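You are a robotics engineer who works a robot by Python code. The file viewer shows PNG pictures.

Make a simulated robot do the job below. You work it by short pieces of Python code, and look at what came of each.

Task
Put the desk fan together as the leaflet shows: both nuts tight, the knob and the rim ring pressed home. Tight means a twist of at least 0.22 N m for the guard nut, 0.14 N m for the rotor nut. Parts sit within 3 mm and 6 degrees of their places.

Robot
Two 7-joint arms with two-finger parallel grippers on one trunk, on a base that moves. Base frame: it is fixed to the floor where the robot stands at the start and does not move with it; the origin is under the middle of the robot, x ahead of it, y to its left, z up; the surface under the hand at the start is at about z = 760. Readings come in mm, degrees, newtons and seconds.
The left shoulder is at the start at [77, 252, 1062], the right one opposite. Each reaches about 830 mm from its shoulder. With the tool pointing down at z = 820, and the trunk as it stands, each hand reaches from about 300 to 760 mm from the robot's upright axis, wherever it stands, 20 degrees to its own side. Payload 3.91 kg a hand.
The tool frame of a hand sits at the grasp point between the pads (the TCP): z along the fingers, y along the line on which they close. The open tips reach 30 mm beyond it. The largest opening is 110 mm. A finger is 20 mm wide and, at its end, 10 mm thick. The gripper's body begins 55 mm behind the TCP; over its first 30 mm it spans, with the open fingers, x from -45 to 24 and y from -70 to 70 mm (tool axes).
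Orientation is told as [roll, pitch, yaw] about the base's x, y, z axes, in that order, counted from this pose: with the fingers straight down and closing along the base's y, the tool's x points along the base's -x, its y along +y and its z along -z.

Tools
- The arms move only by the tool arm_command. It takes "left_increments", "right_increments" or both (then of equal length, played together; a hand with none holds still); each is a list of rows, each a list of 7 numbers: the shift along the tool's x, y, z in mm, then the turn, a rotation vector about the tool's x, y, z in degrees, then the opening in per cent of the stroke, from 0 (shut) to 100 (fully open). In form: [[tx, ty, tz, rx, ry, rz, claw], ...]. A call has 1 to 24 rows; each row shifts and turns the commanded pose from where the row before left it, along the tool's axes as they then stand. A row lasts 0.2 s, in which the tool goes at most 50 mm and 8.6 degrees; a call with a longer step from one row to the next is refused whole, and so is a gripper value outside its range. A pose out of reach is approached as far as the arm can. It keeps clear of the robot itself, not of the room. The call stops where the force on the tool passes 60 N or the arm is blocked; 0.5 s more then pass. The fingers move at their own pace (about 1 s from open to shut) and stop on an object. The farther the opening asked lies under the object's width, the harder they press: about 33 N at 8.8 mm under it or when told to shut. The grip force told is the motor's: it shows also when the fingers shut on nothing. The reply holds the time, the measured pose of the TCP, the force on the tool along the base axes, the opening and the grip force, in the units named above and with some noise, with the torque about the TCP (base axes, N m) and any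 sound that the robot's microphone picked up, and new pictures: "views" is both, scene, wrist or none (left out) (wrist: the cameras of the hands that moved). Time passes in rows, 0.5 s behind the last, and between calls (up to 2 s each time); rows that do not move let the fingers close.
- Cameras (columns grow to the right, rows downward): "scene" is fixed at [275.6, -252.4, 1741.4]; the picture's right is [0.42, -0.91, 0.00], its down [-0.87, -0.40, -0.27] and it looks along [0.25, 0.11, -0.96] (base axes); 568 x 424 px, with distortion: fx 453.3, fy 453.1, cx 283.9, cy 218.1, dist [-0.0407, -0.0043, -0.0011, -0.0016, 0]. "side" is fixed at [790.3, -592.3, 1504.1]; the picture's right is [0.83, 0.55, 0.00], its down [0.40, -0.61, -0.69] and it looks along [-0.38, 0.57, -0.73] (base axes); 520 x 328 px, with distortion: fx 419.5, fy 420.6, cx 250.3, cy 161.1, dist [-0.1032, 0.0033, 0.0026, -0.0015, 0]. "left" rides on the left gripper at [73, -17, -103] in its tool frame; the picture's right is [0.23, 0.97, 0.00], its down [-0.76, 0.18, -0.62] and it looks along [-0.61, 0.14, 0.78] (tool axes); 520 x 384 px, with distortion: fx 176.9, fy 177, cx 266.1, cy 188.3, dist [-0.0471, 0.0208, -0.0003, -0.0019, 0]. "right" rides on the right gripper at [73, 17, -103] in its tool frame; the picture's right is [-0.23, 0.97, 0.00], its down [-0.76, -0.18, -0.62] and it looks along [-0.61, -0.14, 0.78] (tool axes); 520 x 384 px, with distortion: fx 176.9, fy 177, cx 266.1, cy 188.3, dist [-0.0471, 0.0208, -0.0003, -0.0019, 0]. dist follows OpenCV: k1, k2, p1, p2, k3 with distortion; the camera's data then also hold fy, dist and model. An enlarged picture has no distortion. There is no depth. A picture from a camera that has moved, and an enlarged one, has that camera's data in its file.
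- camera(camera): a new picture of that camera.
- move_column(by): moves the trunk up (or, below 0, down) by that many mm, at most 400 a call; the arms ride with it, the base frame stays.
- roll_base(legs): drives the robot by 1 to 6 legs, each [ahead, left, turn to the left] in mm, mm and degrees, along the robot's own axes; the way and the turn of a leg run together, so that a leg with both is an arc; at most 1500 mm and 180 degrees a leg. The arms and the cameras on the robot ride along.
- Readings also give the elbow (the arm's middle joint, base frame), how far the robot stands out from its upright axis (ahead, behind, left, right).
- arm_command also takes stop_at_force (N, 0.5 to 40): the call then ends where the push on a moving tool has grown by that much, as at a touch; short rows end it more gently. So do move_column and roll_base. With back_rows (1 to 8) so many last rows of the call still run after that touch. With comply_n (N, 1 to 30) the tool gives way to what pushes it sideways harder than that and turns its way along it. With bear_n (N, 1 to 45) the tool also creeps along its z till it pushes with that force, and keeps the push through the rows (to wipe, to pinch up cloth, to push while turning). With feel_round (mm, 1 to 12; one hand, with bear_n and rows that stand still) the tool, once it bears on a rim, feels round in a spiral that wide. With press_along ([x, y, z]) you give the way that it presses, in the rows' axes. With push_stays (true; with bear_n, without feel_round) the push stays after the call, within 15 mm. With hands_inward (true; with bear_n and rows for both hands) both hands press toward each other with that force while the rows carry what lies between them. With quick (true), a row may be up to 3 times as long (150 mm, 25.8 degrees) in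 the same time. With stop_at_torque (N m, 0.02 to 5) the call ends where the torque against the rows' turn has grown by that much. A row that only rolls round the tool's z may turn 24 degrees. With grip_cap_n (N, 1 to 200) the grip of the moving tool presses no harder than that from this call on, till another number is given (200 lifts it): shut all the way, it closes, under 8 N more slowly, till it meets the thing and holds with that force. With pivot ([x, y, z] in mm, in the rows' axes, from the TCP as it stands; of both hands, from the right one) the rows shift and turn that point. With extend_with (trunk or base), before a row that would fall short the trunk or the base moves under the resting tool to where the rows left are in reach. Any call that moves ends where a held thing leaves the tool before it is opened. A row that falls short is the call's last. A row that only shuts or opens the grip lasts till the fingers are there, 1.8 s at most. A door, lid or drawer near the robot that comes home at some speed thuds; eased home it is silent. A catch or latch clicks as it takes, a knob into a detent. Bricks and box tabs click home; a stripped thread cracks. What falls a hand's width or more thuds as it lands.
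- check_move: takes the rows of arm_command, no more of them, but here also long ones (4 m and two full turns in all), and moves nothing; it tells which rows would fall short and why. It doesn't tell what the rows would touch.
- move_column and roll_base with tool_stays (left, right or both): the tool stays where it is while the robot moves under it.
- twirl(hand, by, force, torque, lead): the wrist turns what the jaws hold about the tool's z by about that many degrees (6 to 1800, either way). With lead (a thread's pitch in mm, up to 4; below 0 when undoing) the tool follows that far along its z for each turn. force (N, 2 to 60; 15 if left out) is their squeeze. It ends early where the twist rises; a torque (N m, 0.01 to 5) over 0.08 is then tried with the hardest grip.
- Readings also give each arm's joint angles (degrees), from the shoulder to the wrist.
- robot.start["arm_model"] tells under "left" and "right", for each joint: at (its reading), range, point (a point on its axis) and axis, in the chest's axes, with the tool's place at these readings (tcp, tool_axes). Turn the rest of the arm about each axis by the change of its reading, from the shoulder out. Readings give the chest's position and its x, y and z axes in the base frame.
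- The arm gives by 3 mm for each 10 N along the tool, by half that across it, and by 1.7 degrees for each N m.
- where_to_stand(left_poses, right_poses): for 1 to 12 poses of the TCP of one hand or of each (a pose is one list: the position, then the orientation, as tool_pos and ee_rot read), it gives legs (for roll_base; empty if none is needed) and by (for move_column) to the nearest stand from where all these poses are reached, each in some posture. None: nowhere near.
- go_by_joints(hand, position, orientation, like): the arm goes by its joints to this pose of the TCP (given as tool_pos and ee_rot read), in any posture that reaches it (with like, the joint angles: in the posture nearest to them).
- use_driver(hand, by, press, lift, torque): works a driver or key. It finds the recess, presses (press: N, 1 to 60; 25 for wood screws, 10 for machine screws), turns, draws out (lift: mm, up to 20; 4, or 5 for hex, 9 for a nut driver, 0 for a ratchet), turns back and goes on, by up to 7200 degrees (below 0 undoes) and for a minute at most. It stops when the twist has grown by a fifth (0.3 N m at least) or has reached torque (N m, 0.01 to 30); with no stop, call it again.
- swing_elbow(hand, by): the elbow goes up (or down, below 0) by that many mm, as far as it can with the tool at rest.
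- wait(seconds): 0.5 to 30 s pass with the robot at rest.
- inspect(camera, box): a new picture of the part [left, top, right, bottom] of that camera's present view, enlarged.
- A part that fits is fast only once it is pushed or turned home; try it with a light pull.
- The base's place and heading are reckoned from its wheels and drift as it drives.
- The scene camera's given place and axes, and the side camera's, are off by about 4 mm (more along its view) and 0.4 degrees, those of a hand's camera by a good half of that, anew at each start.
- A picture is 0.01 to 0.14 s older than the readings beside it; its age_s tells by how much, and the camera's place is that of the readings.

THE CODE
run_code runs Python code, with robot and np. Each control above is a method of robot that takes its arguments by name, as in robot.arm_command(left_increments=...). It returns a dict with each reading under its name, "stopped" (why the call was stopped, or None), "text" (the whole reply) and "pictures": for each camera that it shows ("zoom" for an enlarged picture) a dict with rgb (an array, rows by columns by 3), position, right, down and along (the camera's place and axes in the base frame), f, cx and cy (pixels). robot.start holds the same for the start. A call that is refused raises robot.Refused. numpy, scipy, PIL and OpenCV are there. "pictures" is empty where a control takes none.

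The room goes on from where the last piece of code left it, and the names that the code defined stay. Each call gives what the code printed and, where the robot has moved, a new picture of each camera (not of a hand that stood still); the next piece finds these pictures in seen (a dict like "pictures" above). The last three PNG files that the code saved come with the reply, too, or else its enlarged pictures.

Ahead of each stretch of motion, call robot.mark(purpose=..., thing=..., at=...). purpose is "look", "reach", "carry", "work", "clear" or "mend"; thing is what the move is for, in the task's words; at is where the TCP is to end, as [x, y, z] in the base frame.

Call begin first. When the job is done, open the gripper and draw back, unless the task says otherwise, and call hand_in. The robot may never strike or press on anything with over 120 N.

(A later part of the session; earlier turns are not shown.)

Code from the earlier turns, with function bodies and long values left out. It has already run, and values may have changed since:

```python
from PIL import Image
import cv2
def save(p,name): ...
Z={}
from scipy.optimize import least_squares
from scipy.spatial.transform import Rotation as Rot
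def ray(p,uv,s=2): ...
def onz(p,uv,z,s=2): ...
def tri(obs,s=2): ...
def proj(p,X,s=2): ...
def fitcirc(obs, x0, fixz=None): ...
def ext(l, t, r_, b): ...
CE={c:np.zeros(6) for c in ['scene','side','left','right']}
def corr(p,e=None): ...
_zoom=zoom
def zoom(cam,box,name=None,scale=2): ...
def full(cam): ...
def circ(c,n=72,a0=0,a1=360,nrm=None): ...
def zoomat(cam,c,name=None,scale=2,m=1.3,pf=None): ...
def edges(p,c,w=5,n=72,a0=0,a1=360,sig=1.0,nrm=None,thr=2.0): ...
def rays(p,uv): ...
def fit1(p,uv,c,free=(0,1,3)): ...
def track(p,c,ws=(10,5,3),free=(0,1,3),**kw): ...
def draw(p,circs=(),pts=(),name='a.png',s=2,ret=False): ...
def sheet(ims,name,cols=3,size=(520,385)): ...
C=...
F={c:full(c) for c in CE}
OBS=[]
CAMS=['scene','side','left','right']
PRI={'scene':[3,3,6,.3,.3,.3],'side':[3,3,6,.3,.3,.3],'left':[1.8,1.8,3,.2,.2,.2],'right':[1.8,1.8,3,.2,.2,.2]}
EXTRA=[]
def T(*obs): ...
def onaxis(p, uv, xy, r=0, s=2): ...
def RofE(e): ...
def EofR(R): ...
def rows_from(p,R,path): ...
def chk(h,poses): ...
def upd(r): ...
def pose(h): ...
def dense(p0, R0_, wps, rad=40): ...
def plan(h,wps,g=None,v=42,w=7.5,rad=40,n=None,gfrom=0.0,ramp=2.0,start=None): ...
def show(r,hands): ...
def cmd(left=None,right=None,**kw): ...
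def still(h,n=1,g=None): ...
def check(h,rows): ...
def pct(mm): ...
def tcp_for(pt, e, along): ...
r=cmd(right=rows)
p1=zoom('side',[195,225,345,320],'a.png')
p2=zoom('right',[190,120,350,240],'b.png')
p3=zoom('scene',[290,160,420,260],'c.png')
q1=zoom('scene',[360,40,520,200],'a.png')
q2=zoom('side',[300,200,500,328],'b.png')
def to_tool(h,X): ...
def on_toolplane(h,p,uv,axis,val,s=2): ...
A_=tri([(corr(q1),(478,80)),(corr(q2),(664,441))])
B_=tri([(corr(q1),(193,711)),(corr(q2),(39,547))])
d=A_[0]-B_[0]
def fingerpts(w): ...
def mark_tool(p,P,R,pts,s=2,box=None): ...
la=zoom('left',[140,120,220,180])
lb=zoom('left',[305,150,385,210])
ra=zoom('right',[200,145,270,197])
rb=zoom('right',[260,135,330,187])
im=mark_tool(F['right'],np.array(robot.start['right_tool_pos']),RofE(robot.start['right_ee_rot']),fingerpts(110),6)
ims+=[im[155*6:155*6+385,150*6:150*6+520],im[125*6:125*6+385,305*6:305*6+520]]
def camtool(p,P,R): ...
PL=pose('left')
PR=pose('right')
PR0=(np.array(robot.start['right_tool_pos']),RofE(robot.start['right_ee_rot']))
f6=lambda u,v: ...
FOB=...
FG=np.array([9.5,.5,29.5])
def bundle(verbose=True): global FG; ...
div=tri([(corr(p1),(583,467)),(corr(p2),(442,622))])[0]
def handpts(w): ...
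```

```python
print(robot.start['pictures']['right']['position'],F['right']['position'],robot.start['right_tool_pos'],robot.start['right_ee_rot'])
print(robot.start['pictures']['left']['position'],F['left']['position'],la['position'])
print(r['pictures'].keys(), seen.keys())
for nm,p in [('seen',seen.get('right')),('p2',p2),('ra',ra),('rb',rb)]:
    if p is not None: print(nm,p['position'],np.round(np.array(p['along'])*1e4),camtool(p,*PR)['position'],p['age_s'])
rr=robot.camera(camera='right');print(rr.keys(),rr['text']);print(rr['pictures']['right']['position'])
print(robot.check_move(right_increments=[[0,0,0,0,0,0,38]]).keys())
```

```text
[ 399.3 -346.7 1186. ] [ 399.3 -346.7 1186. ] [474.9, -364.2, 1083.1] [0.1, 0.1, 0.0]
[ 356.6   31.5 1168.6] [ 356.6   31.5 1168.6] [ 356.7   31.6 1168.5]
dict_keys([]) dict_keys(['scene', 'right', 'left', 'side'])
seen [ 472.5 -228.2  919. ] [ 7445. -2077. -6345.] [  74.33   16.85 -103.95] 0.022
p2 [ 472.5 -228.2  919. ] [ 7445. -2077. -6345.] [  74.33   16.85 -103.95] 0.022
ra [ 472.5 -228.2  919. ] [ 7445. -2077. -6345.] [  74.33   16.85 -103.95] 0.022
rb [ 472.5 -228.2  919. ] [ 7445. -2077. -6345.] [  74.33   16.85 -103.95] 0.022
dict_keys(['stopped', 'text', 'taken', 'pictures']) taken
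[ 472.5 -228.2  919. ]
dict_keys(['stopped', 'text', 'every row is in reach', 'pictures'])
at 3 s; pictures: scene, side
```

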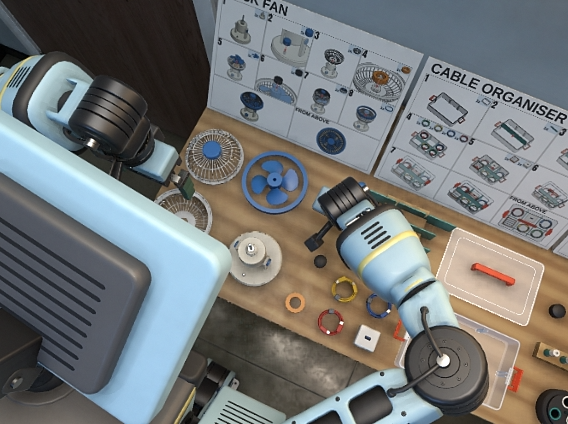

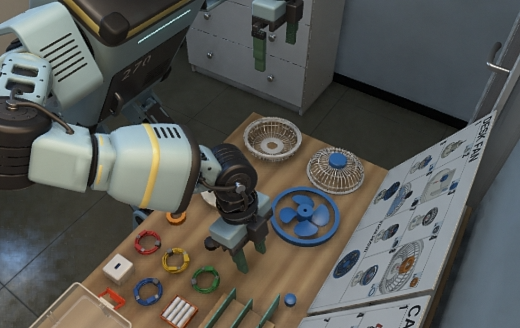

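```python
def orth(R): U,_,Vt=np.linalg.svd(R);return U@Vt
ql=camtool(F['left'],*PL)
MNT={'left':(np.array([72.6,-16.7,-102.9]),orth(np.c_[ql['right'],ql['down'],ql['along']]))}
Rm=MNT['left'][1].copy();Rm=np.diag([1,-1,1])@Rm@np.diag([-1,1,1])
MNT['right']=(np.array([72.6,16.7,-102.9]),Rm);print(MNT)
def nom(p):
    q=dict(p);q['position']=MNT[p['cam']][0];q['right'],q['down'],q['along']=MNT[p['cam']][1].T;return q
def campose(p):
    o,M=MNT[p['cam']];R=orth(np.c_[p['right'],p['down'],p['along']])@M.T
    return np.array(p['position'])-R@o,R
FOB=[(nom(f[0]),)+f[1:] for f in FOB]
bundle()
for p,PP in[(la,PL),(ra,PR),(F['right'],PR0)]:
    P,R=campose(p);print(P,EofR(R),'reading',PP[0],EofR(PP[1]))
ps_=zoom('side',[225,230,285,278])
pts=np.array([[x*FG[0],s*(42.5/2+FG[1]),FG[2]] for s in(-1,1) for x in(1,-1)])
im=mark_tool(ps_,*campose(ra),pts,2)
for u in proj(corr(ps_),pts@PR[1].T+PR[0],2): cv2.circle(im,(int(u[0]),int(u[1])),2,(0,255,255),-1)
Image.fromarray(im).save('a.png')
```

```text
{'left': (array([  72.6,  -16.7, -102.9]), array([[ 0.23, -0.76, -0.61],
       [ 0.97,  0.18,  0.14],
       [ 0.  , -0.62,  0.78]])), 'right': (array([  72.6,   16.7, -102.9]), array([[-0.23, -0.76, -0.61],
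       [ 0.97, -0.18, -0.14],
       [-0.  , -0.62,  0.78]]))}
scene [ 0.64  1.2   0.19 -0.03 -0.05  0.14] +- [1.65 1.35 1.19 0.08 0.1  0.08]
side [ 0.28  3.14 -1.1  -0.05  0.1   0.03] +- [1.11 1.25 0.96 0.06 0.07 0.06]
left [-0.3   0.24  5.05  0.27 -0.05  0.21] +- [0.26 0.46 0.74 0.09 0.07 0.07]
right [ 2.96 -2.91 -0.89 -0.    0.31  0.29] +- [0.21 0.42 0.82 0.05 0.05 0.06]
black [ 469.35 -250.1   771.79   13.69] +- [0.54 0.28 0.82 0.04]
hub [594.69 -82.95 784.14  17.01] +- [0.6  0.3  0.76 0.04]
knob [ 571.31 -251.61  771.3    10.75] +- [0.58 0.25 0.77 0.03]
knob2 [ 665.91 -267.78  771.31   10.76] +- [0.64 0.29 0.76 0.05]
motor [ 414.61 -117.97  858.72   27.  ] +- [0.52 0.28 0.81 0.04]
orange_o [ 364.93 -237.01  771.33   20.75] +- [0.53 0.34 0.86 0.06]
rear_o [422.2   64.93 793.99  71.46] +- [0.61 0.42 0.87 0.1 ]
rear_p [422.22  64.98 761.85  28.98] +- [0.62 0.45 0.92 0.06]
ring_o [594.59 -82.93 772.26  74.94] +- [0.6  0.3  0.77 0.09]
rms [0.06, 0.05, 0.09, 0.04, 0.04, 0.03, 0.04, 0.05, 0.08, 0.06, 0.19, 0.19, 0.07, 0.03, 0.07, 0.05, 0.09, 0.08, 0.09, 0.11, 0.14, 0.13, 0.17, 0.15, 0.08, 0.05, 0.06, 0.04]
finger [ 9.25  0.45 29.31] 1.6963787542576507 pose noise [0.05 0.08 0.05 0.03 0.02 0.03]
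[ 429.28   48.3  1065.59] [-0.01  0.01  0.  ] reading [ 429.1   48.2 1065.7] [0. 0. 0.]
[ 563.54 -253.05  833.96] [ -0.25 -12.27  -4.8 ] reading [ 565.5 -253.1  833.3] [ -0.1 -12.3  -4.8]
[ 472.05 -363.54 1083.23] [-0.1  -0.08  0.04] reading [ 474.9 -364.2 1083.1] [ 0.1  0.1 -0. ]
at 3 s; pictures: a.png
```

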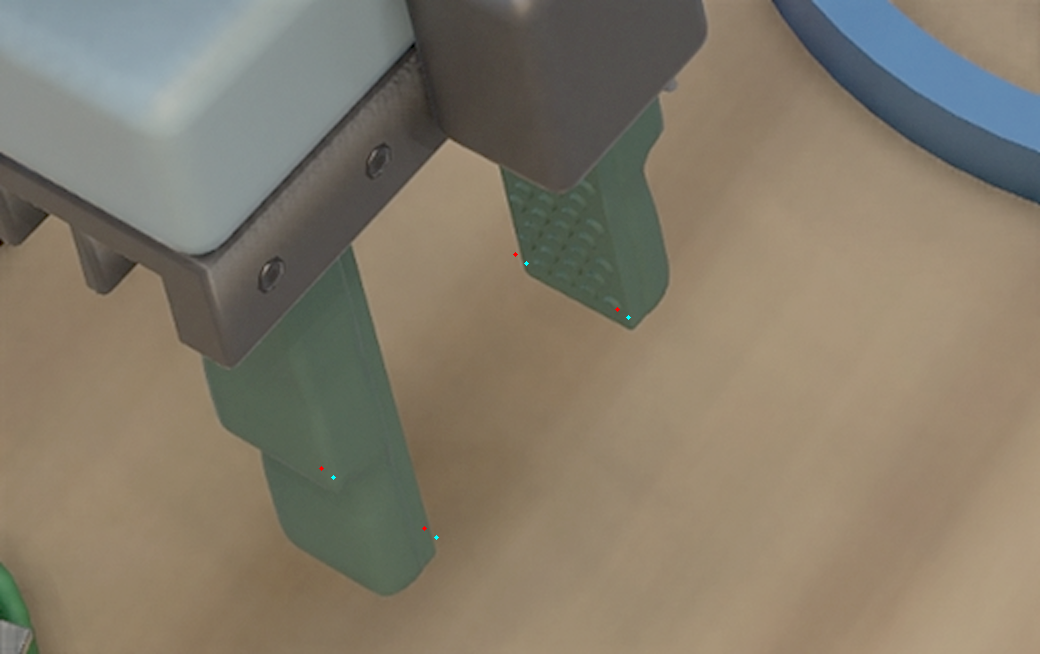

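```python
for i in range(2):
    r=upd(robot.wait(seconds=0.5));show(r,['left','right'])
    for h in('left','right'):
        p=full(h);print(h,p['position'],camtool(p,*pose(h))['position'],campose(p)[0],EofR(campose(p)[1]))
print(r['robot x, y, heading'],r['chest position'])
```

```text
t 3.5 stopped: None
left pos [429.1, 48.2, 1065.8] rot [0.0, 0.0, 0.0] F [0.3, -0.3, 0.1] T [0.01, 0.01, 0.02] w 110.0 gf 0.0 q [131.2, 17.8, -66.9, 102.0, -75.1, 113.0, -91.0]
right pos [565.5, -253.1, 833.4] rot [-0.1, -12.3, -4.8] F [0.0, -0.2, -0.1] T [-0.01, 0.01, -0.02] w 42.5 gf 0.0 q [-36.4, 138.8, 52.0, 101.6, 90.2, -58.5, 63.0]
left [ 356.6   31.6 1168.6] [  72.5  -16.6 -102.8] [ 429.2   48.3 1065.7] [-0.   -0.    0.01]
right [ 472.4 -228.3  919.1] [  74.41   16.74 -103.97] [ 563.43 -253.15  834.05] [ -0.25 -12.27  -4.8 ]
t 4.0 stopped: None
left pos [429.1, 48.2, 1065.7] rot [0.0, 0.0, 0.0] F [0.6, 0.6, 0.1] T [0.01, 0.05, -0.01] w 110.0 gf 0.0 q [131.2, 17.8, -66.9, 102.0, -75.0, 113.0, -91.0]
right pos [565.5, -253.1, 833.4] rot [-0.1, -12.3, -4.8] F [1.0, 1.5, 0.1] T [0.0, -0.01, 0.03] w 42.5 gf 0.1 q [-36.5, 138.8, 52.0, 101.6, 90.2, -58.5, 63.0]
left [ 356.6   31.5 1168.6] [  72.5  -16.7 -102.9] [ 429.2    48.19 1065.7 ] [-0. -0. -0.]
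right [ 472.4 -228.3  919. ] [  74.44   16.74 -103.87] [ 563.43 -253.16  833.95] [ -0.25 -12.27  -4.8 ]
[0.1, -1.2, -0.3] [59.7, -0.8, 1076.6]
at 4 s; pictures: scene, side
```

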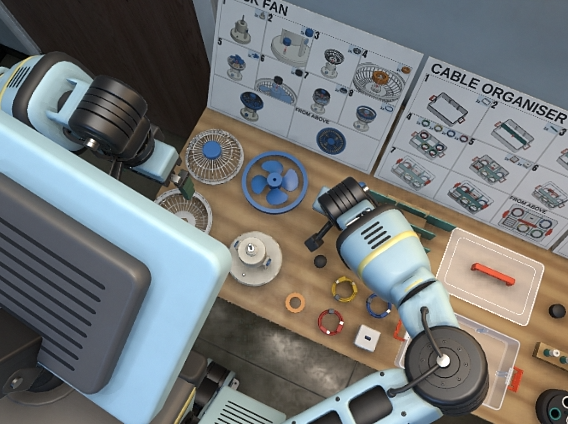

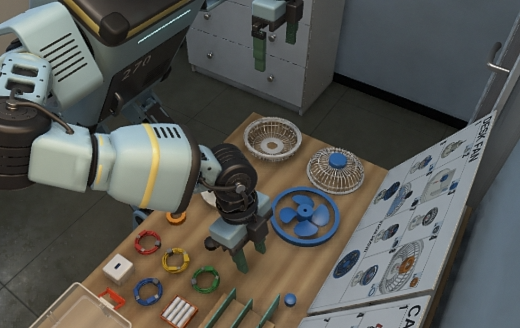

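```python
STN=[]
def new_station(h,P,R,d=None):
    STN.append(dict(h=h,P=np.array(P,float),R=np.array(R),d=np.zeros(6) if d is None else np.array(d)));return len(STN)-1
def station(h):
    P,R=pose(h)
    for i in range(len(STN)-1,-1,-1):
        s=STN[i]
        if s['h']==h:
            if np.linalg.norm(s['P']-P)<.25 and np.abs(s['R']-R).max()<.0025: return i
            return new_station(h,P,R,s['d'])
    return new_station(h,P,R)
def truepose(i,d=None):
    s=STN[i];d=s['d'] if d is None else d
    return s['P']+d[:3],Rot.from_rotvec(np.radians(d[3:])).as_matrix()@s['R']
def campo(p,e=None,d=None):
    e=CE[p['cam']] if e is None else e
    if 'st' in p:
        P,R=truepose(p['st'],d);o,M=MNT[p['cam']];o=P+R@o;R=R@M
    else:
        o=np.array(p['position'],float);R=orth(np.c_[p['right'],p['down'],p['along']].astype(float))
    return o+R@e[:3],R@Rot.from_rotvec(np.radians(e[3:])).as_matrix()
def corr(p,e=None,d=None):
    q=dict(p);q['position'],R=campo(p,e,d);q['right'],q['down'],q['along']=R.T;return q
sL0=new_station('left',*PL);sR0=new_station('right',*PR0);sR1=new_station('right',*PR)
for k,p,uv in OBS:
    if p['cam']=='left': p['st']=sL0
    if p['cam']=='right': p['st']=sR0 if p['position'][2]>1100 else sR1
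for p in Z.values():
    if p['cam']=='left': p['st']=sL0
    if p['cam']=='right': p['st']=sR0
p2['st']=sR1
def zoom(cam,box,name=None,scale=2):
    p=_zoom(cam,[int(round(b)) for b in box],name,scale);p['cam']=cam
    if cam in('left','right'): p['st']=station(cam)
    return p
def full(cam):
    p=robot.camera(camera=cam)['pictures'][cam];p['cam']=cam
    if cam in('left','right'): p['st']=station(cam)
    return p
# finger corners seen by fixed cameras: (picture, uv, station, sx, sy, w)
h2=lambda u,v:((u+.5)/2-.5,(v+.5)/2-.5)
XOB=[(ps_,h2(633,329),sR1,-1,1,42.5),(ps_,h2(527,273),sR1,1,1,42.5),(ps_,h2(436,549),sR1,-1,-1,42.5)]
SP=np.array([1.5,1.5,1.5,.15,.15,.15])
def bundle(verbose=True):
    global FG
    keys=sorted({o[0] for o in OBS});ki={k:i for i,k in enumerate(keys)}
    sts=sorted({o[1]['st'] for o in OBS if 'st' in o[1]}|{o[2] for o in XOB});si={s:i for i,s in enumerate(sts)}
    x0=np.r_[np.concatenate([CE[c] for c in CAMS]),np.concatenate([C[k] for k in keys]),FG,np.concatenate([STN[s]['d'] for s in sts])]
    n0=24+4*len(keys)+3
    pre=[]
    for k,p,uv in OBS:
        uv=uv[::max(1,len(uv)//30)]
        pre.append(np.c_[(uv[:,0]-p['cx'])/p['f'],(uv[:,1]-p['cy'])/p['f'],np.ones(len(uv))])
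    def fres(x):
        g=x[n0-3:n0];out=[]
        for p,uv,sx,sy,w,sg in FOB:
            q=corr(p,x[6*CAMS.index(p['cam']):][:6]);X=np.array([sx*g[0],sy*(w/2+g[1]),g[2]])
            out.append((proj(q,X,1)[0]-uv)/p['f']*150/(sg+.15))
        for p,uv,s,sx,sy,w in XOB:
            q=corr(p,x[6*CAMS.index(p['cam']):][:6]);P,R=truepose(s,x[n0+6*si[s]:][:6]);X=P+R@np.array([sx*g[0],sy*(w/2+g[1]),g[2]])
            out.append((proj(q,X,1)[0]-uv)/p['f']*np.linalg.norm(X-q['position'])/.4)
        return np.concatenate(out)
    def one(x,j):
        k,p,_=OBS[j]
        o,R=campo(p,x[6*CAMS.index(p['cam']):][:6],x[n0+6*si[p['st']]:][:6] if 'st' in p else None)
        c=x[24+4*ki[k]:][:4];d=pre[j]@R.T
        X=o+d*((c[2]-o[2])/d[:,2])[:,None]
        r=(np.hypot(X[:,0]-c[0],X[:,1]-c[1])-c[3])/.3
        return r/np.sqrt(np.sqrt(1+r*r))
    def rest(x):
        out=[x[6*i:6*i+6]/PRI[c] for i,c in enumerate(CAMS)]
        out.append((x[n0-3:n0]-[9.7,.5,29.6])/[.7,.5,.6])
        Cx={k:x[24+4*ki[k]:][:4] for k in keys}
        for f in EXTRA: out.append(np.atleast_1d(f(Cx)))
        return np.concatenate(out)
    def res(x): return np.concatenate([one(x,j) for j in range(len(OBS))]+[fres(x),rest(x),(x[n0:].reshape(-1,6)/SP).ravel()])
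    def jac(x):
        blocks=[]
        def blk(f,idx):
            f0=f(x);J=np.zeros((len(f0),len(x)))
            for i in idx:
                y=x.copy();y[i]+=1e-4;J[:,i]=(f(y)-f0)/1e-4
            blocks.append(J)
        for j,(k,p,_) in enumerate(OBS):
            a=6*CAMS.index(p['cam']);idx=list(range(a,a+6))+list(range(24+4*ki[k],28+4*ki[k]))
            if 'st' in p: idx+=list(range(n0+6*si[p['st']],n0+6*si[p['st']]+6))
            blk(lambda y:one(y,j),idx)
        blk(fres,list(range(24))+[n0-3,n0-2,n0-1]+[n0+6*si[s]+i for s in {o[2] for o in XOB} for i in range(6)]);blk(rest,range(n0))
        blocks.append(np.c_[np.zeros((6*len(sts),n0)),np.diag(np.tile(1/SP,len(sts)))])
        return np.vstack(blocks)
    r=least_squares(res,x0,jac,max_nfev=25)
    cov=np.linalg.inv(r.jac.T@r.jac);sd=np.sqrt(np.diag(cov));FG=r.x[n0-3:n0].copy()
    for i,c in enumerate(CAMS):
        CE[c]=r.x[6*i:6*i+6].copy()
        if verbose: print(c,CE[c],'+-',sd[6*i:6*i+6])
    for k in keys:
        C[k]=r.x[24+4*ki[k]:][:4].copy()
        if verbose: print(k,C[k],'+-',sd[24+4*ki[k]:][:4])
    for s in sts:
        STN[s]['d']=r.x[n0+6*si[s]:][:6].copy()
        if verbose: print('st',s,STN[s]['h'],STN[s]['P'],STN[s]['d'],'+-',sd[n0+6*si[s]:][:6])
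    if verbose:
        print('rms',[round(float(np.sqrt(np.mean(one(r.x,j)**2))*.3),2) for j in range(len(OBS))])
        print('finger',FG,np.round(fres(r.x),1))
bundle()
```

```text
scene [-0.14  1.84  2.12  0.04 -0.    0.09] +- [1.54 1.29 2.46 0.07 0.09 0.1 ]
side [ 0.87  1.88  1.04 -0.04  0.06 -0.05] +- [1.31 1.19 2.27 0.05 0.08 0.08]
left [-0.34 -0.11  4.16  0.06 -0.03  0.03] +- [0.4  0.5  0.68 0.13 0.13 0.1 ]
right [ 3.08 -2.75 -3.27 -0.03  0.28  0.11] +- [0.32 0.46 0.65 0.1  0.11 0.1 ]
black [ 469.57 -249.6   774.42   13.64] +- [0.87 0.88 1.28 0.05]
hub [594.22 -83.26 787.25  16.93] +- [0.97 0.95 1.27 0.06]
knob [ 571.15 -251.04  774.2    10.7 ] +- [0.91 0.89 1.29 0.04]
knob2 [ 665.33 -266.95  774.19   10.7 ] +- [1.04 0.94 1.29 0.05]
motor [ 414.86 -118.13  860.96   26.9 ] +- [0.89 0.89 1.14 0.08]
orange_o [ 365.63 -236.7   773.96   20.66] +- [0.94 0.9  1.3  0.08]
rear_o [422.09  64.04 796.52  71.17] +- [1.02 1.18 1.27 0.22]
rear_p [422.16  64.09 764.55  28.85] +- [1.02 1.18 1.33 0.1 ]
ring_o [594.08 -83.17 775.15  74.61] +- [0.97 0.96 1.3  0.23]
st 0 left [ 429.1   48.2 1065.7] [-0.12 -0.56  0.23  0.04  0.04 -0.08] +- [1.   1.1  0.98 0.12 0.12 0.11]
st 1 right [ 474.9 -364.2 1083.1] [ 0.09  0.92 -0.36 -0.07 -0.04  0.08] +- [0.88 0.96 0.9  0.1  0.1  0.1 ]
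st 2 right [ 565.5 -253.1  833.3] [ 0.15 -0.04  0.78  0.11 -0.08 -0.05] +- [0.91 0.89 1.06 0.1  0.1  0.1 ]
rms [0.1, 0.08, 0.11, 0.08, 0.06, 0.04, 0.05, 0.05, 0.08, 0.05, 0.19, 0.18, 0.07, 0.03, 0.06, 0.04, 0.1, 0.09, 0.1, 0.11, 0.14, 0.13, 0.17, 0.14, 0.08, 0.04, 0.07, 0.05]
finger [ 9.39  0.78 29.28] [ 0.4 -0.6 -0.2  1.3 -0.3  0.   0.  -0.7 -0.1  0.5 -0.2 -0.8 -0.2  0.3  0.3 -1.   1.7  0.8  0.2  0.6  0.1 -0.4 -0.6 -0.5  0.2 -0.5 -0.6  0.9]
at 4 s; pictures: none, as the robot has not moved
```

```python
div=tri([(corr(p1),(583,467)),(corr(p2),(442,622))])[0]
DIV=[div,onz(corr(p1),(396,498),div[2]),onz(corr(p1),(281,426),div[2])];print(DIV)
B0=tri([(corr(p1),(766,603)),(corr(p2),(556,556)),(corr(p3),(686,124))])[0];print(B0)
nb=np.array([-np.cos(np.radians(30.2)),0,np.sin(np.radians(30.2))])
def tpose(h):
    return truepose(station(h))
def go(h,wps,**kw):
    return plan(h,wps,start=tpose(h),**kw)
def play(h,rows,sub=3,start=None):
    P,R=start or tpose(h);out=[]
    for r_ in rows:
        for t in np.arange(1,sub+1)/sub:
            out.append((P+R@(np.array(r_[:3])*t),R@Rot.from_rotvec(np.radians(r_[3:6])*t).as_matrix()))
        P,R=out[-1]
    return out
def clear_knob(poses,w):
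    H=handpts(w);a=[];b=[]
    for P,R in poses:
        W=H@R.T+P
        a.append(min(np.linalg.norm(np.c_[np.maximum(np.abs(W[:,0]-d[0])-1.5,0),np.maximum(W[:,1]-d[1],0),np.maximum(W[:,2]-d[2],0)],axis=1).min() for d in DIV))
        b.append(((W-B0)@nb).min())
    return np.array(a),np.array(b)
for tilt,yaw in[(12,38),(14,40),(14,44),(16,44)]:
    e=[0,-tilt,yaw];P=tcp_for(C['knob2'][:3]-[0,0,4.5],e,25.4);print(tilt,yaw,clear_knob([(P,RofE(e))],34))
Eg=[0,-14,42];kg=tcp_for(C['knob2'][:3]-[0,0,4.5],Eg,25.4);print(kg)
pre=kg+[0,0,26]
rows=go('right',[(kg+[-25,10,52],[0,-13,30]),(pre,Eg)],g=pct(34),rad=25,v=35)
a,b=clear_knob(play('right',rows),38);print(a.min(),b.min(),a[-1],b[-1])
check('right',rows+rows_from(pre,RofE(Eg),[(kg,RofE(Eg),30)]))
kp=tcp_for([372,-114.2,792.3],[0,-14,-5],25.4)
P,R=pose('right');print(robot.check_move(right_increments=rows_from(P,R,[(np.array(q,float),RofE(e),20) for q,e in[(kg,Eg),(kg+[-20,10,60],Eg),([400,-215,850],[0,-14,0]),(kp+[-12,-30,28],[0,-14,-5]),(kp+[0,0,18],[0,-14,-5]),(kp,[0,-14,-5])]]))['text'])
```

```text
[array([ 650.51, -285.06,  809.34]), array([ 614.73, -318.89,  809.34]), array([ 578.6 , -319.05,  809.34])]
[ 702.18 -272.12  766.  ]
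12 38 (array([9.04]), array([10.81]))
14 40 (array([8.63]), array([10.52]))
14 44 (array([10.43]), array([9.74]))
16 44 (array([9.29]), array([9.89]))
[ 660.76 -271.06  794.33]
0.0 22.037085606295484 15.601779843244863 22.037085606295484
10 rows: every row is in reach
every row is in reach
at 4 s; pictures: scene, side
```

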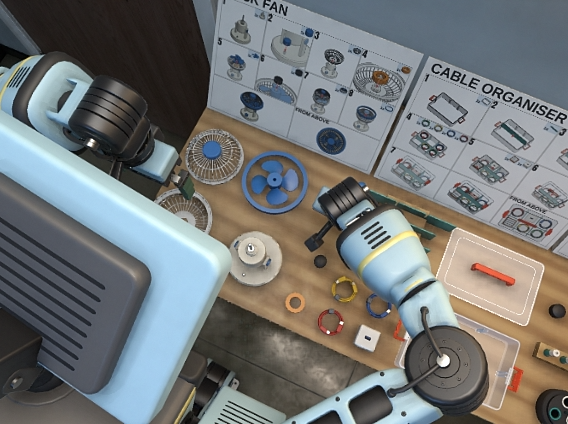

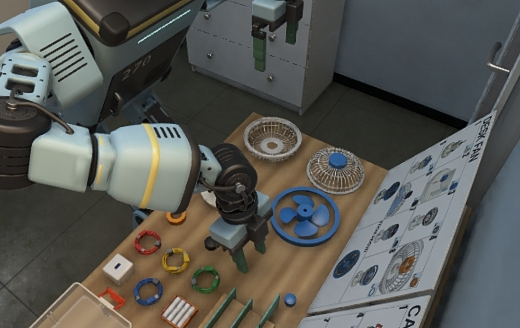

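```python
Eg=[0,-14,43];kg=tcp_for(C['knob2'][:3]-[0,0,4.5],Eg,25.4);pre=kg+[0,0,28]
rows=go('right',[(kg+[-6,14,70],[0,-14,40]),(pre,Eg)],g=pct(34),rad=30,v=35)
a,b=clear_knob(play('right',rows),38);print(len(rows),a.min(),b.min(),a)
if a.min()>9 and b.min()>9:
    robot.mark(purpose='reach',thing='knob',at=[float(x) for x in kg])
    r=cmd(right=rows);print(pre)
    p=full('right');print(campose(p)[0],EofR(campose(p)[1]))
```

```text
10 15.565757678452908 22.830829839315225 [35.74 35.89 36.07 36.42 36.51 36.27 36.06 36.63 37.08 32.2  27.69 23.74 20.65 18.82 18.3  17.71 17.07 16.5  15.86 16.1  16.81 16.19 16.43 17.44 15.57 15.62
 16.47 16.43 16.39 16.35]
t 6.4 stopped: None
right pos [661.3, -272.5, 820.9] rot [-0.1, -14.1, 42.8] F [0.8, -0.2, -0.2] T [0.02, 0.01, 0.02] w 34.3 gf 0.2 q [-49.2, 143.7, 62.7, 70.7, 108.0, -58.2, -13.7]
  > right joints allow a turn about the tool's z of: [190.0, -160.0]
[ 660.83 -271.14  822.33]
[ 658.95 -273.18  823.15] [  0.02 -13.96  42.67]
at 6 s; pictures: scene, right, side
```

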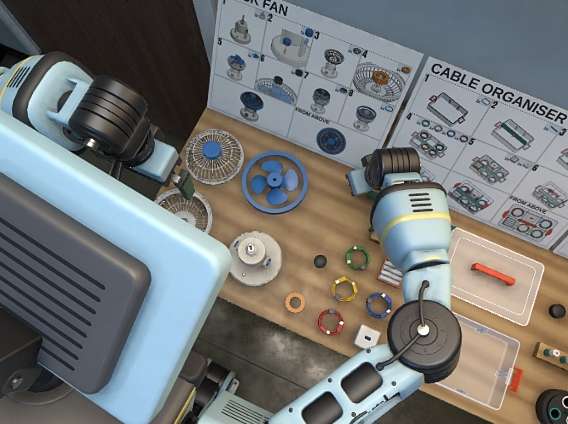

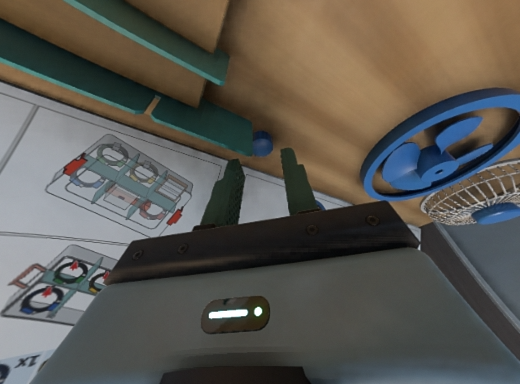

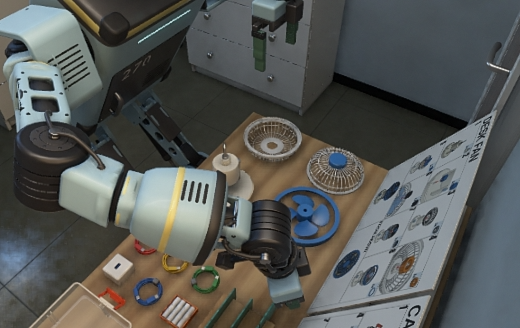

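```python
def observe(items,name='a.png',add=True,cols=3):
    ims=[]
    for it in items:
        k,cam=it[:2];kw=dict(it[2]) if len(it)>2 else {}
        p=zoomat(cam,C[k],m=kw.pop('m',1.7 if C[k][3]<40 else 1.12));kw.setdefault('ws',(14,7,3))
        c,uv=track(p,C[k],**kw);print(k,cam,c,'model',C[k],len(uv))
        if add: OBS.append((k,p,uv))
        ims.append(draw(p,[c],[uv],ret=True))
    sheet(ims,name,min(cols,len(ims)))
observe([('knob2','right'),('hub','right'),('ring_o','right',dict(ws=(6,3,2)))])
bundle()
```

```text
knob2 right [ 665.58 -267.81  774.19   10.72] model [ 665.33 -266.95  774.19   10.7 ] 56
hub right [595.04 -85.5  787.25  16.85] model [594.22 -83.26 787.25  16.93] 71
ring_o right [595.06 -85.5  775.15  74.22] model [594.08 -83.17 775.15  74.61] 55
scene [-0.12  1.83  1.5   0.04  0.    0.1 ] +- [1.53 1.25 2.36 0.07 0.09 0.1 ]
side [ 0.73  1.78  0.4  -0.08  0.08 -0.04] +- [1.22 1.13 2.07 0.05 0.08 0.08]
left [-0.29 -0.15  4.18  0.05 -0.05  0.03] +- [0.4  0.5  0.68 0.13 0.13 0.1 ]
right [ 3.03 -2.62 -3.3   0.02  0.3   0.12] +- [0.3  0.44 0.62 0.09 0.1  0.09]
black [ 469.68 -249.79  773.69   13.65] +- [0.77 0.77 1.09 0.05]
hub [594.5  -83.26 786.53  16.96] +- [0.82 0.85 1.08 0.05]
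knob [ 571.37 -251.25  773.51   10.71] +- [0.77 0.76 1.1  0.04]
knob2 [ 665.66 -267.15  773.51   10.74] +- [0.86 0.8  1.1  0.04]
motor [ 414.92 -118.11  860.31   26.93] +- [0.81 0.81 0.99 0.08]
orange_o [ 365.6  -236.84  773.18   20.68] +- [0.88 0.81 1.11 0.07]
rear_o [422.27  64.21 795.74  71.23] +- [0.95 1.09 1.09 0.2 ]
rear_p [422.34  64.26 763.72  28.88] +- [0.95 1.09 1.13 0.09]
ring_o [594.43 -83.11 774.26  74.74] +- [0.83 0.86 1.1  0.21]
st 0 left [ 429.1   48.2 1065.7] [-0.11 -0.36 -0.16  0.04  0.03 -0.09] +- [0.95 1.03 0.93 0.12 0.12 0.11]
st 1 right [ 474.9 -364.2 1083.1] [ 0.11  0.68 -0.55 -0.12 -0.08  0.07] +- [0.8  0.84 0.83 0.09 0.09 0.09]
st 2 right [ 565.5 -253.1  833.3] [ 0.4  -0.26  0.26  0.07 -0.07 -0.02] +- [0.77 0.76 0.86 0.08 0.09 0.09]
st 3 right [ 661.3 -272.5  820.9] [-0.22  0.3   1.05  0.03  0.11 -0.  ] +- [0.84 0.8  0.87 0.08 0.09 0.09]
rms [0.1, 0.13, 0.1, 0.08, 0.07, 0.04, 0.04, 0.06, 0.08, 0.05, 0.19, 0.18, 0.07, 0.03, 0.08, 0.04, 0.1, 0.09, 0.1, 0.11, 0.14, 0.13, 0.17, 0.14, 0.1, 0.04, 0.06, 0.04, 0.08, 0.07, 0.1]
finger [ 9.39  0.79 29.31] [ 0.4 -0.6 -0.2  1.3 -0.2  0.   0.1 -0.7 -0.1  0.5 -0.2 -0.8 -0.1  0.2  0.3 -1.   1.7  0.9  0.1  0.6  0.1 -0.4 -0.6 -0.5  0.1 -0.5 -0.5  0.9]
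at 6 s; pictures: a.png
```

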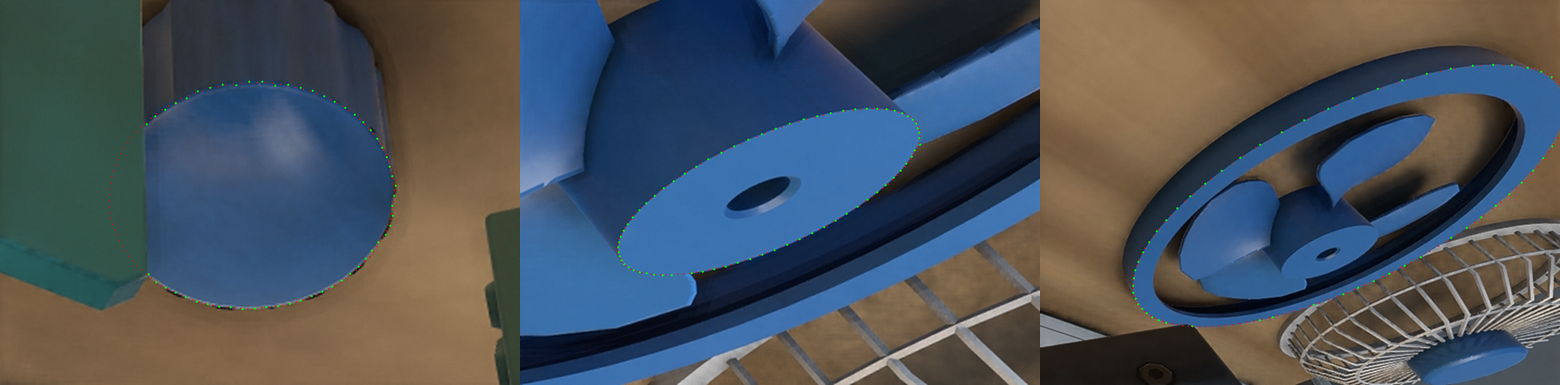

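```python
kg=tcp_for(C['knob2'][:3]-[0,0,4.5],Eg,25.4)
rows=go('right',[(kg+[0,0,.3],Eg)],v=12)
rows+=still('right',1)+still('right',1,0)
robot.mark(purpose='reach',thing='knob',at=[float(x) for x in kg])
r=cmd(right=rows);print(kg,tpose('right')[0])
pk=zoom('right',[215,125,315,200],'a.png')
```

```text
t 8.7 stopped: None
right pos [659.8, -270.5, 794.1] rot [0.0, -14.0, 43.1] F [0.0, 0.6, 3.3] T [-0.01, 0.0, -0.01] w 20.7 gf 33.1 q [-52.0, 144.5, 62.2, 69.6, 107.5, -55.5, -14.5]
  > right joints allow a turn about the tool's z of: [180.0, -160.0]
[ 661.16 -271.34  793.65] [ 659.58 -270.2   795.15]
at 9 s; pictures: scene, right, side, a.png
```

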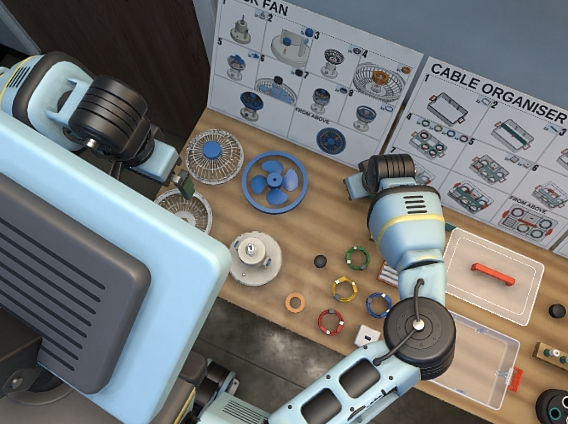

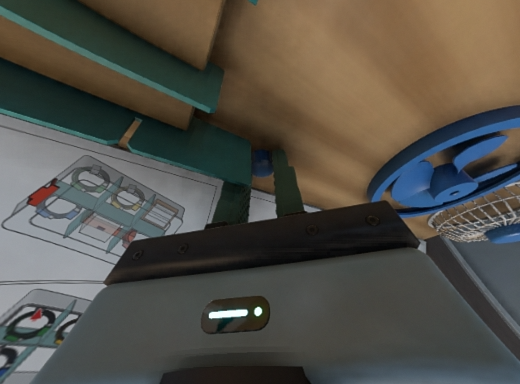

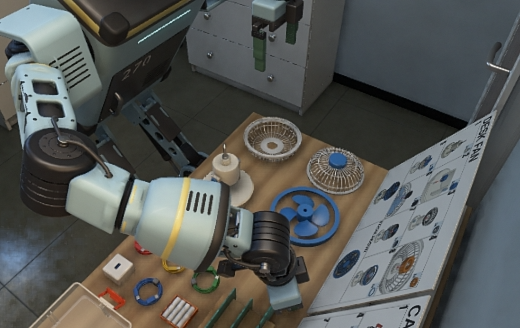

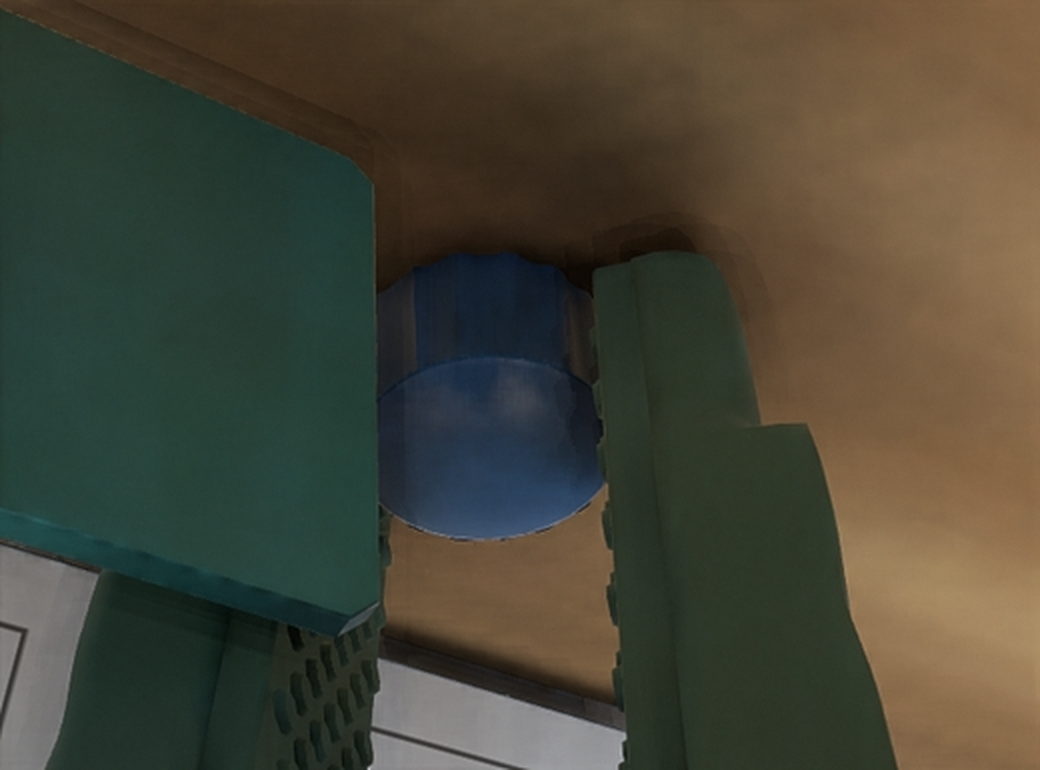

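```python
cZ={k:corr(v) for k,v in Z.items()}
PIN=T(('sc_base',(369,669)),('l_base',(508,181)))[0];TIP=T(('sc_base',(448,288)),('si_shaft',(508,64)),('l_shaft',(147,528)))[0]
print(PIN,TIP,C['motor'])
def dcyl(W,c,r,z0,z1):
    a=np.hypot(W[:,0]-c[0],W[:,1]-c[1])-r;b=np.maximum(z0-W[:,2],W[:,2]-z1)
    return np.where((a>0)|(b>0),np.hypot(np.maximum(a,0),np.maximum(b,0)),np.maximum(a,b)).min()
def handpts2(w):
    H=list(handpts(w))
    for z in(-55,-70,-85):
        for x in np.linspace(-45,24,8):
            for y in np.linspace(-70,70,29): H.append([x,y,z])
    for z in np.arange(-90,-220,-10):
        for a in np.radians(np.arange(0,360,15)): H.append([48*np.cos(a),48*np.sin(a),z])
    return np.array(H)
def clear_stand(poses,w,extra=None):
    H=handpts2(w);m=C['motor'];out=[]
    if extra is not None: H=np.r_[H,extra]
    u=(PIN[:2]-m[:2]);u/=np.linalg.norm(u);v=np.array([-u[1],u[0]])
    for P,R in poses:
        W=H@R.T+P
        out.append(min(dcyl(W,m,27,m[2]-47,m[2]),dcyl(W,m,12,m[2],m[2]+14),dcyl(W,m,6.5,m[2],m[2]+19),dcyl(W,m,3,m[2],m[2]+53.5),dcyl(W,m[:2]+33*v,11,780,m[2]-18),dcyl(W,m[:2]-33*v,11,780,m[2]-18)))
    return np.array(out)
P,R=tpose('right');KT=(np.r_[C['knob2'][:3]]-P)@R;print('knob top in tool',KT)
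Ep=[0,-14,-5]
kp=np.r_[PIN[:2],PIN[2]-9+14]-RofE(Ep)@KT;print('home tcp',kp)
wps=[(P+[1,3,62],Eg),([470,-235,858],[0,-14,15]),([368,-200,843],[0,-14,-5]),(kp+[-4,-18,21],Ep),(kp+[0,0,17],Ep)]
rows=go('right',wps,rad=35,v=42)
ps=play('right',rows)
print(len(rows),clear_knob(ps[:25],21)[0].min(),clear_knob(ps[:25],21)[1].min(),clear_stand(ps,21))
check('right',rows)
```

```text
[ 372.2  -113.99  790.75] [ 414.88 -118.07  913.52] [ 414.92 -118.11  860.31   26.93]
knob top in tool [-1.12 -1.96 22.57]
home tcp [ 365.85 -111.47  817.38]
13 5.25714184462211 16.921102635098435 [184.11 184.09 184.13 183.93 183.69 184.01 177.27 170.96 165.11 153.17 141.5  130.15 118.99 108.26  98.04  88.46  79.67  71.84  64.72  58.89  54.53  47.53
  40.59  34.24  28.33  23.36  19.35  13.41   7.9    4.81   6.43  10.48   8.56   5.87   6.26   7.42   7.63   8.19   7.72]
13 rows: every row is in reach
at 9 s; pictures: scene, side
```

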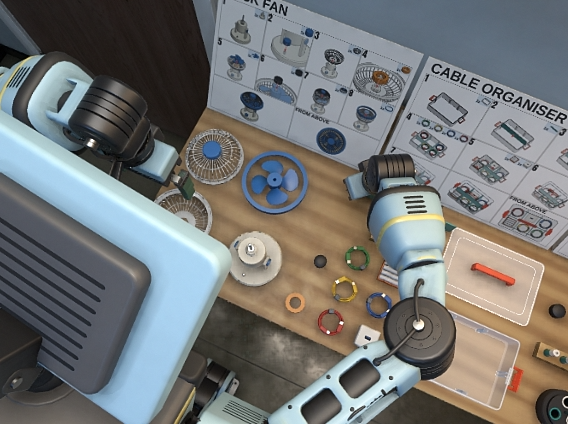

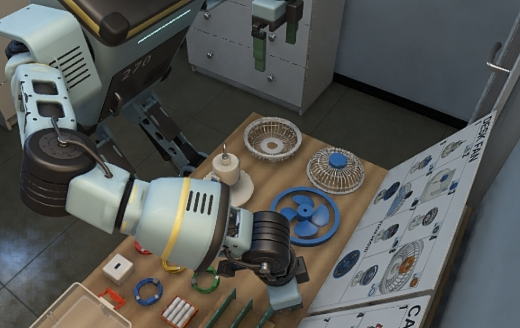

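```python
KT[1]=0
kp=np.r_[PIN[:2],PIN[2]-9+14]-RofE(Ep)@KT
best=None
for wx,wy,wz,yaw in[(355,-190,838,-8),(352,-185,835,-12),(358,-185,840,-8)]:
    wps=[(P+[2,20,64],Eg),([480,-232,858],[0,-14,12]),([400,-222,846],[0,-14,-3]),([wx,wy,wz],[0,-14,yaw]),(kp+[-12,-14,20],Ep),(kp+[-5,0,18],Ep)]
    rows=go('right',wps,rad=25,v=38)
    ps=play('right',rows);a=clear_stand(ps,21)
    print(len(rows),clear_knob(ps[:25],21)[0][:12],clear_knob(ps[:25],21)[1].min(),a[-18:])
    check('right',rows)
```

```text
15 [ 5.17  5.76  6.53  9.81 13.7  17.66 19.44 21.33 26.2  25.44 28.11 34.28] 16.596626510229793 [36.04 33.31 31.43 27.15 23.39 20.16 12.67 10.12 14.76 18.08 19.43 16.36 14.27 13.92 13.94 13.34 12.95 12.68]
15 rows: right hand would fall short: row 12 (row 12: joint 4 at its end (1 is at the shoulder); short by 6.0 mm and 0.0 degrees; another posture of the arm reaches the last pose; with extend_with the robot looks for a place from which the rows are in reach)
15 [ 5.17  5.76  6.53  9.82 13.71 17.68 19.45 21.32 26.2  25.45 28.15 34.35] 16.597992674488943 [35.95 33.18 31.26 26.78 23.08 19.47 12.84  8.76 11.11 15.73 20.04 17.09 14.78 14.21 13.98 13.36 12.96 12.68]
15 rows: every row is in reach
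14 [ 5.21  5.87  6.77 10.41 14.59 18.85 19.64 21.   26.16 26.44 31.44 39.48] 16.69650775709394 [40.45 36.9  34.24 29.91 26.32 23.48 16.07  8.68  8.8  13.11 17.75 15.73 13.48 13.39 14.01 13.35 12.94 12.68]
14 rows: every row is in reach
at 9 s; pictures: scene, side
```

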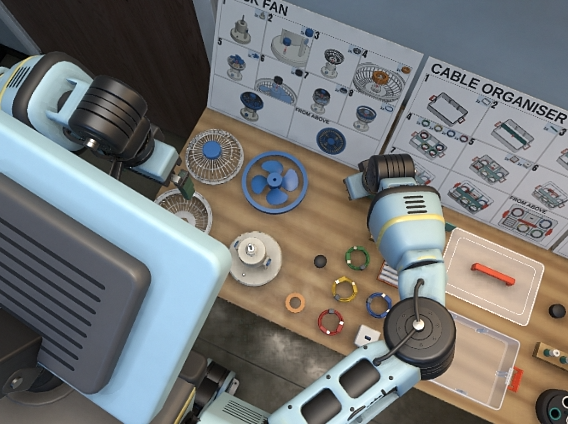

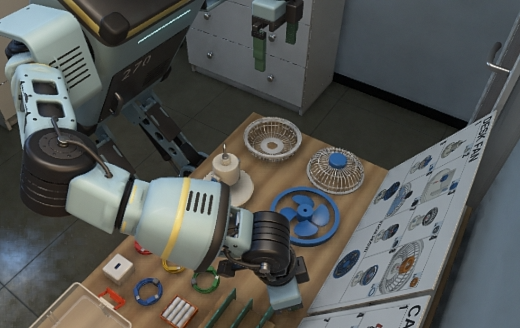

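```python
cands=[]
for wx,wy,wz,yaw in[(362,-185,836,12),(360,-175,836,14),(364,-185,836,16),(358,-175,834,10),(366,-190,838,18)]:
    wps=[(P+[2,20,64],Eg),([480,-230,856],[0,-14,28]),([400,-212,843],[0,-14,yaw+6]),([wx,wy,wz],[0,-14,yaw]),(kp+[-14,-22,20],[0,-14,1]),(kp+[-5,0,18],Ep)]
    rows=go('right',wps,rad=25,v=38,w=6)
    ps=play('right',rows);a=clear_stand(ps,21)
    t=robot.check_move(right_increments=rows)['text']
    print(len(rows),a[-21:],t[:70])
    if t.startswith('every'): cands.append((a[:-6].min(),rows))
cands.sort(key=lambda x:-x[0])
if cands and cands[0][0]>12:
    robot.mark(purpose='carry',thing='knob',at=[float(x) for x in kp])
    r=cmd(right=cands[0][1]);print(kp+[-5,0,18])
```

```text
15 [38.72 32.11 25.65 18.55 13.78 14.38 16.71 18.49 23.26 24.16 22.64 21.21 18.85 17.5  17.22 15.49 14.1  13.46 13.15 12.88 12.68] every row is in reach
16 [23.97 17.42 14.6  13.53 15.74 17.71 19.38 22.6  23.34 21.59 20.38 19.75 18.42 17.53 17.02 15.37 14.05 13.43 13.13 12.87 12.68] every row is in reach
16 [21.24 16.16 16.2  17.67 17.9  21.27 22.04 23.7  24.12 21.88 20.24 19.28 18.   17.23 16.91 15.3  14.   13.44 13.14 12.87 12.68] every row is in reach
15 [40.41 33.57 27.31 21.08 14.81 12.24 12.25 16.19 20.07 22.15 22.3  22.09 19.54 17.98 17.42 15.66 14.2  13.45 13.15 12.88 12.68] every row is in reach
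16 [18.22 16.13 19.84 18.9  19.88 24.53 24.66 25.1  24.21 21.84 20.09 19.01 17.85 17.14 16.88 15.25 13.97 13.46 13.15 12.88 12.68] every row is in reach
t 12.4 stopped: None
right pos [363.4, -113.2, 832.7] rot [-0.1, -13.9, -4.7] F [0.1, 1.0, 0.5] T [-0.02, 0.0, 0.0] w 20.7 gf 33.2 q [-57.1, 146.7, 79.3, 138.5, 69.5, -87.9, 111.5]
  > right joints allow a turn about the tool's z of: [60.0, -280.0]
[ 360.68 -113.42  835.38]
at 12 s; pictures: scene, right, side
```

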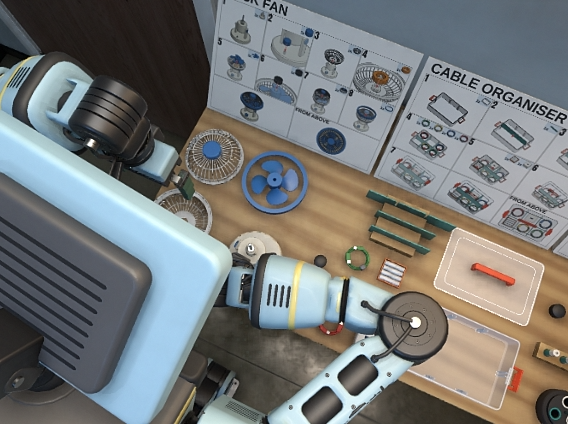

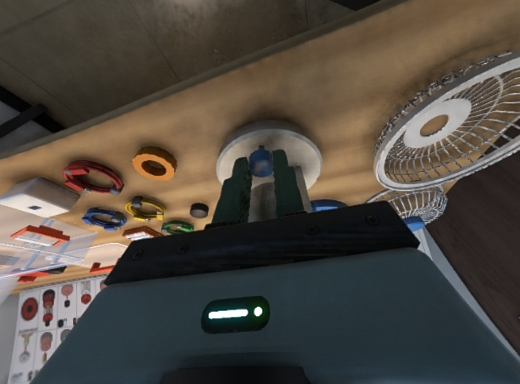

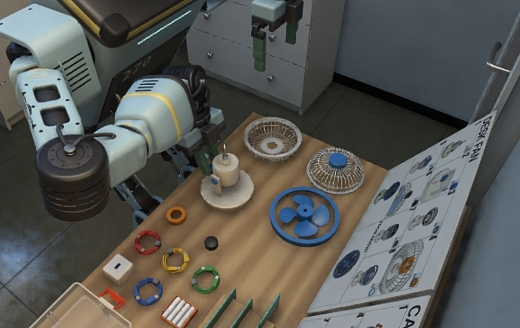

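```python
C['base_t']=np.r_[C['motor'][:2],C['motor'][2]-78.7,56.9]
observe([('orange_o','right'),('black','right'),('base_t','right',dict(ws=(5,3,2),a0=100,a1=260,m=1.2)),('rear_p','right'),('orange_o','side'),('black','side')],'b.png',add=False)
pk=zoom('right',[230,135,295,183],'a.png')
pk2=zoom('side',[190,150,240,200],'c.png')
```

```text
orange_o right [ 364.45 -235.69  773.18   20.59] model [ 365.6  -236.84  773.18   20.68] 70
black right [ 467.47 -248.13  773.69   13.42] model [ 469.68 -249.79  773.69   13.65] 70
base_t right [ 414.56 -117.55  781.61   56.97] model [ 414.92 -118.11  781.61   56.9 ] 70
rear_p right [420.73  64.11 763.72  28.74] model [422.34  64.26 763.72  28.88] 53
orange_o side [ 365.34 -236.69  773.18   20.63] model [ 365.6  -236.84  773.18   20.68] 72
black side [ 469.69 -249.77  773.69   13.64] model [ 469.68 -249.79  773.69   13.65] 68
at 12 s; pictures: b.png, a.png, c.png
```

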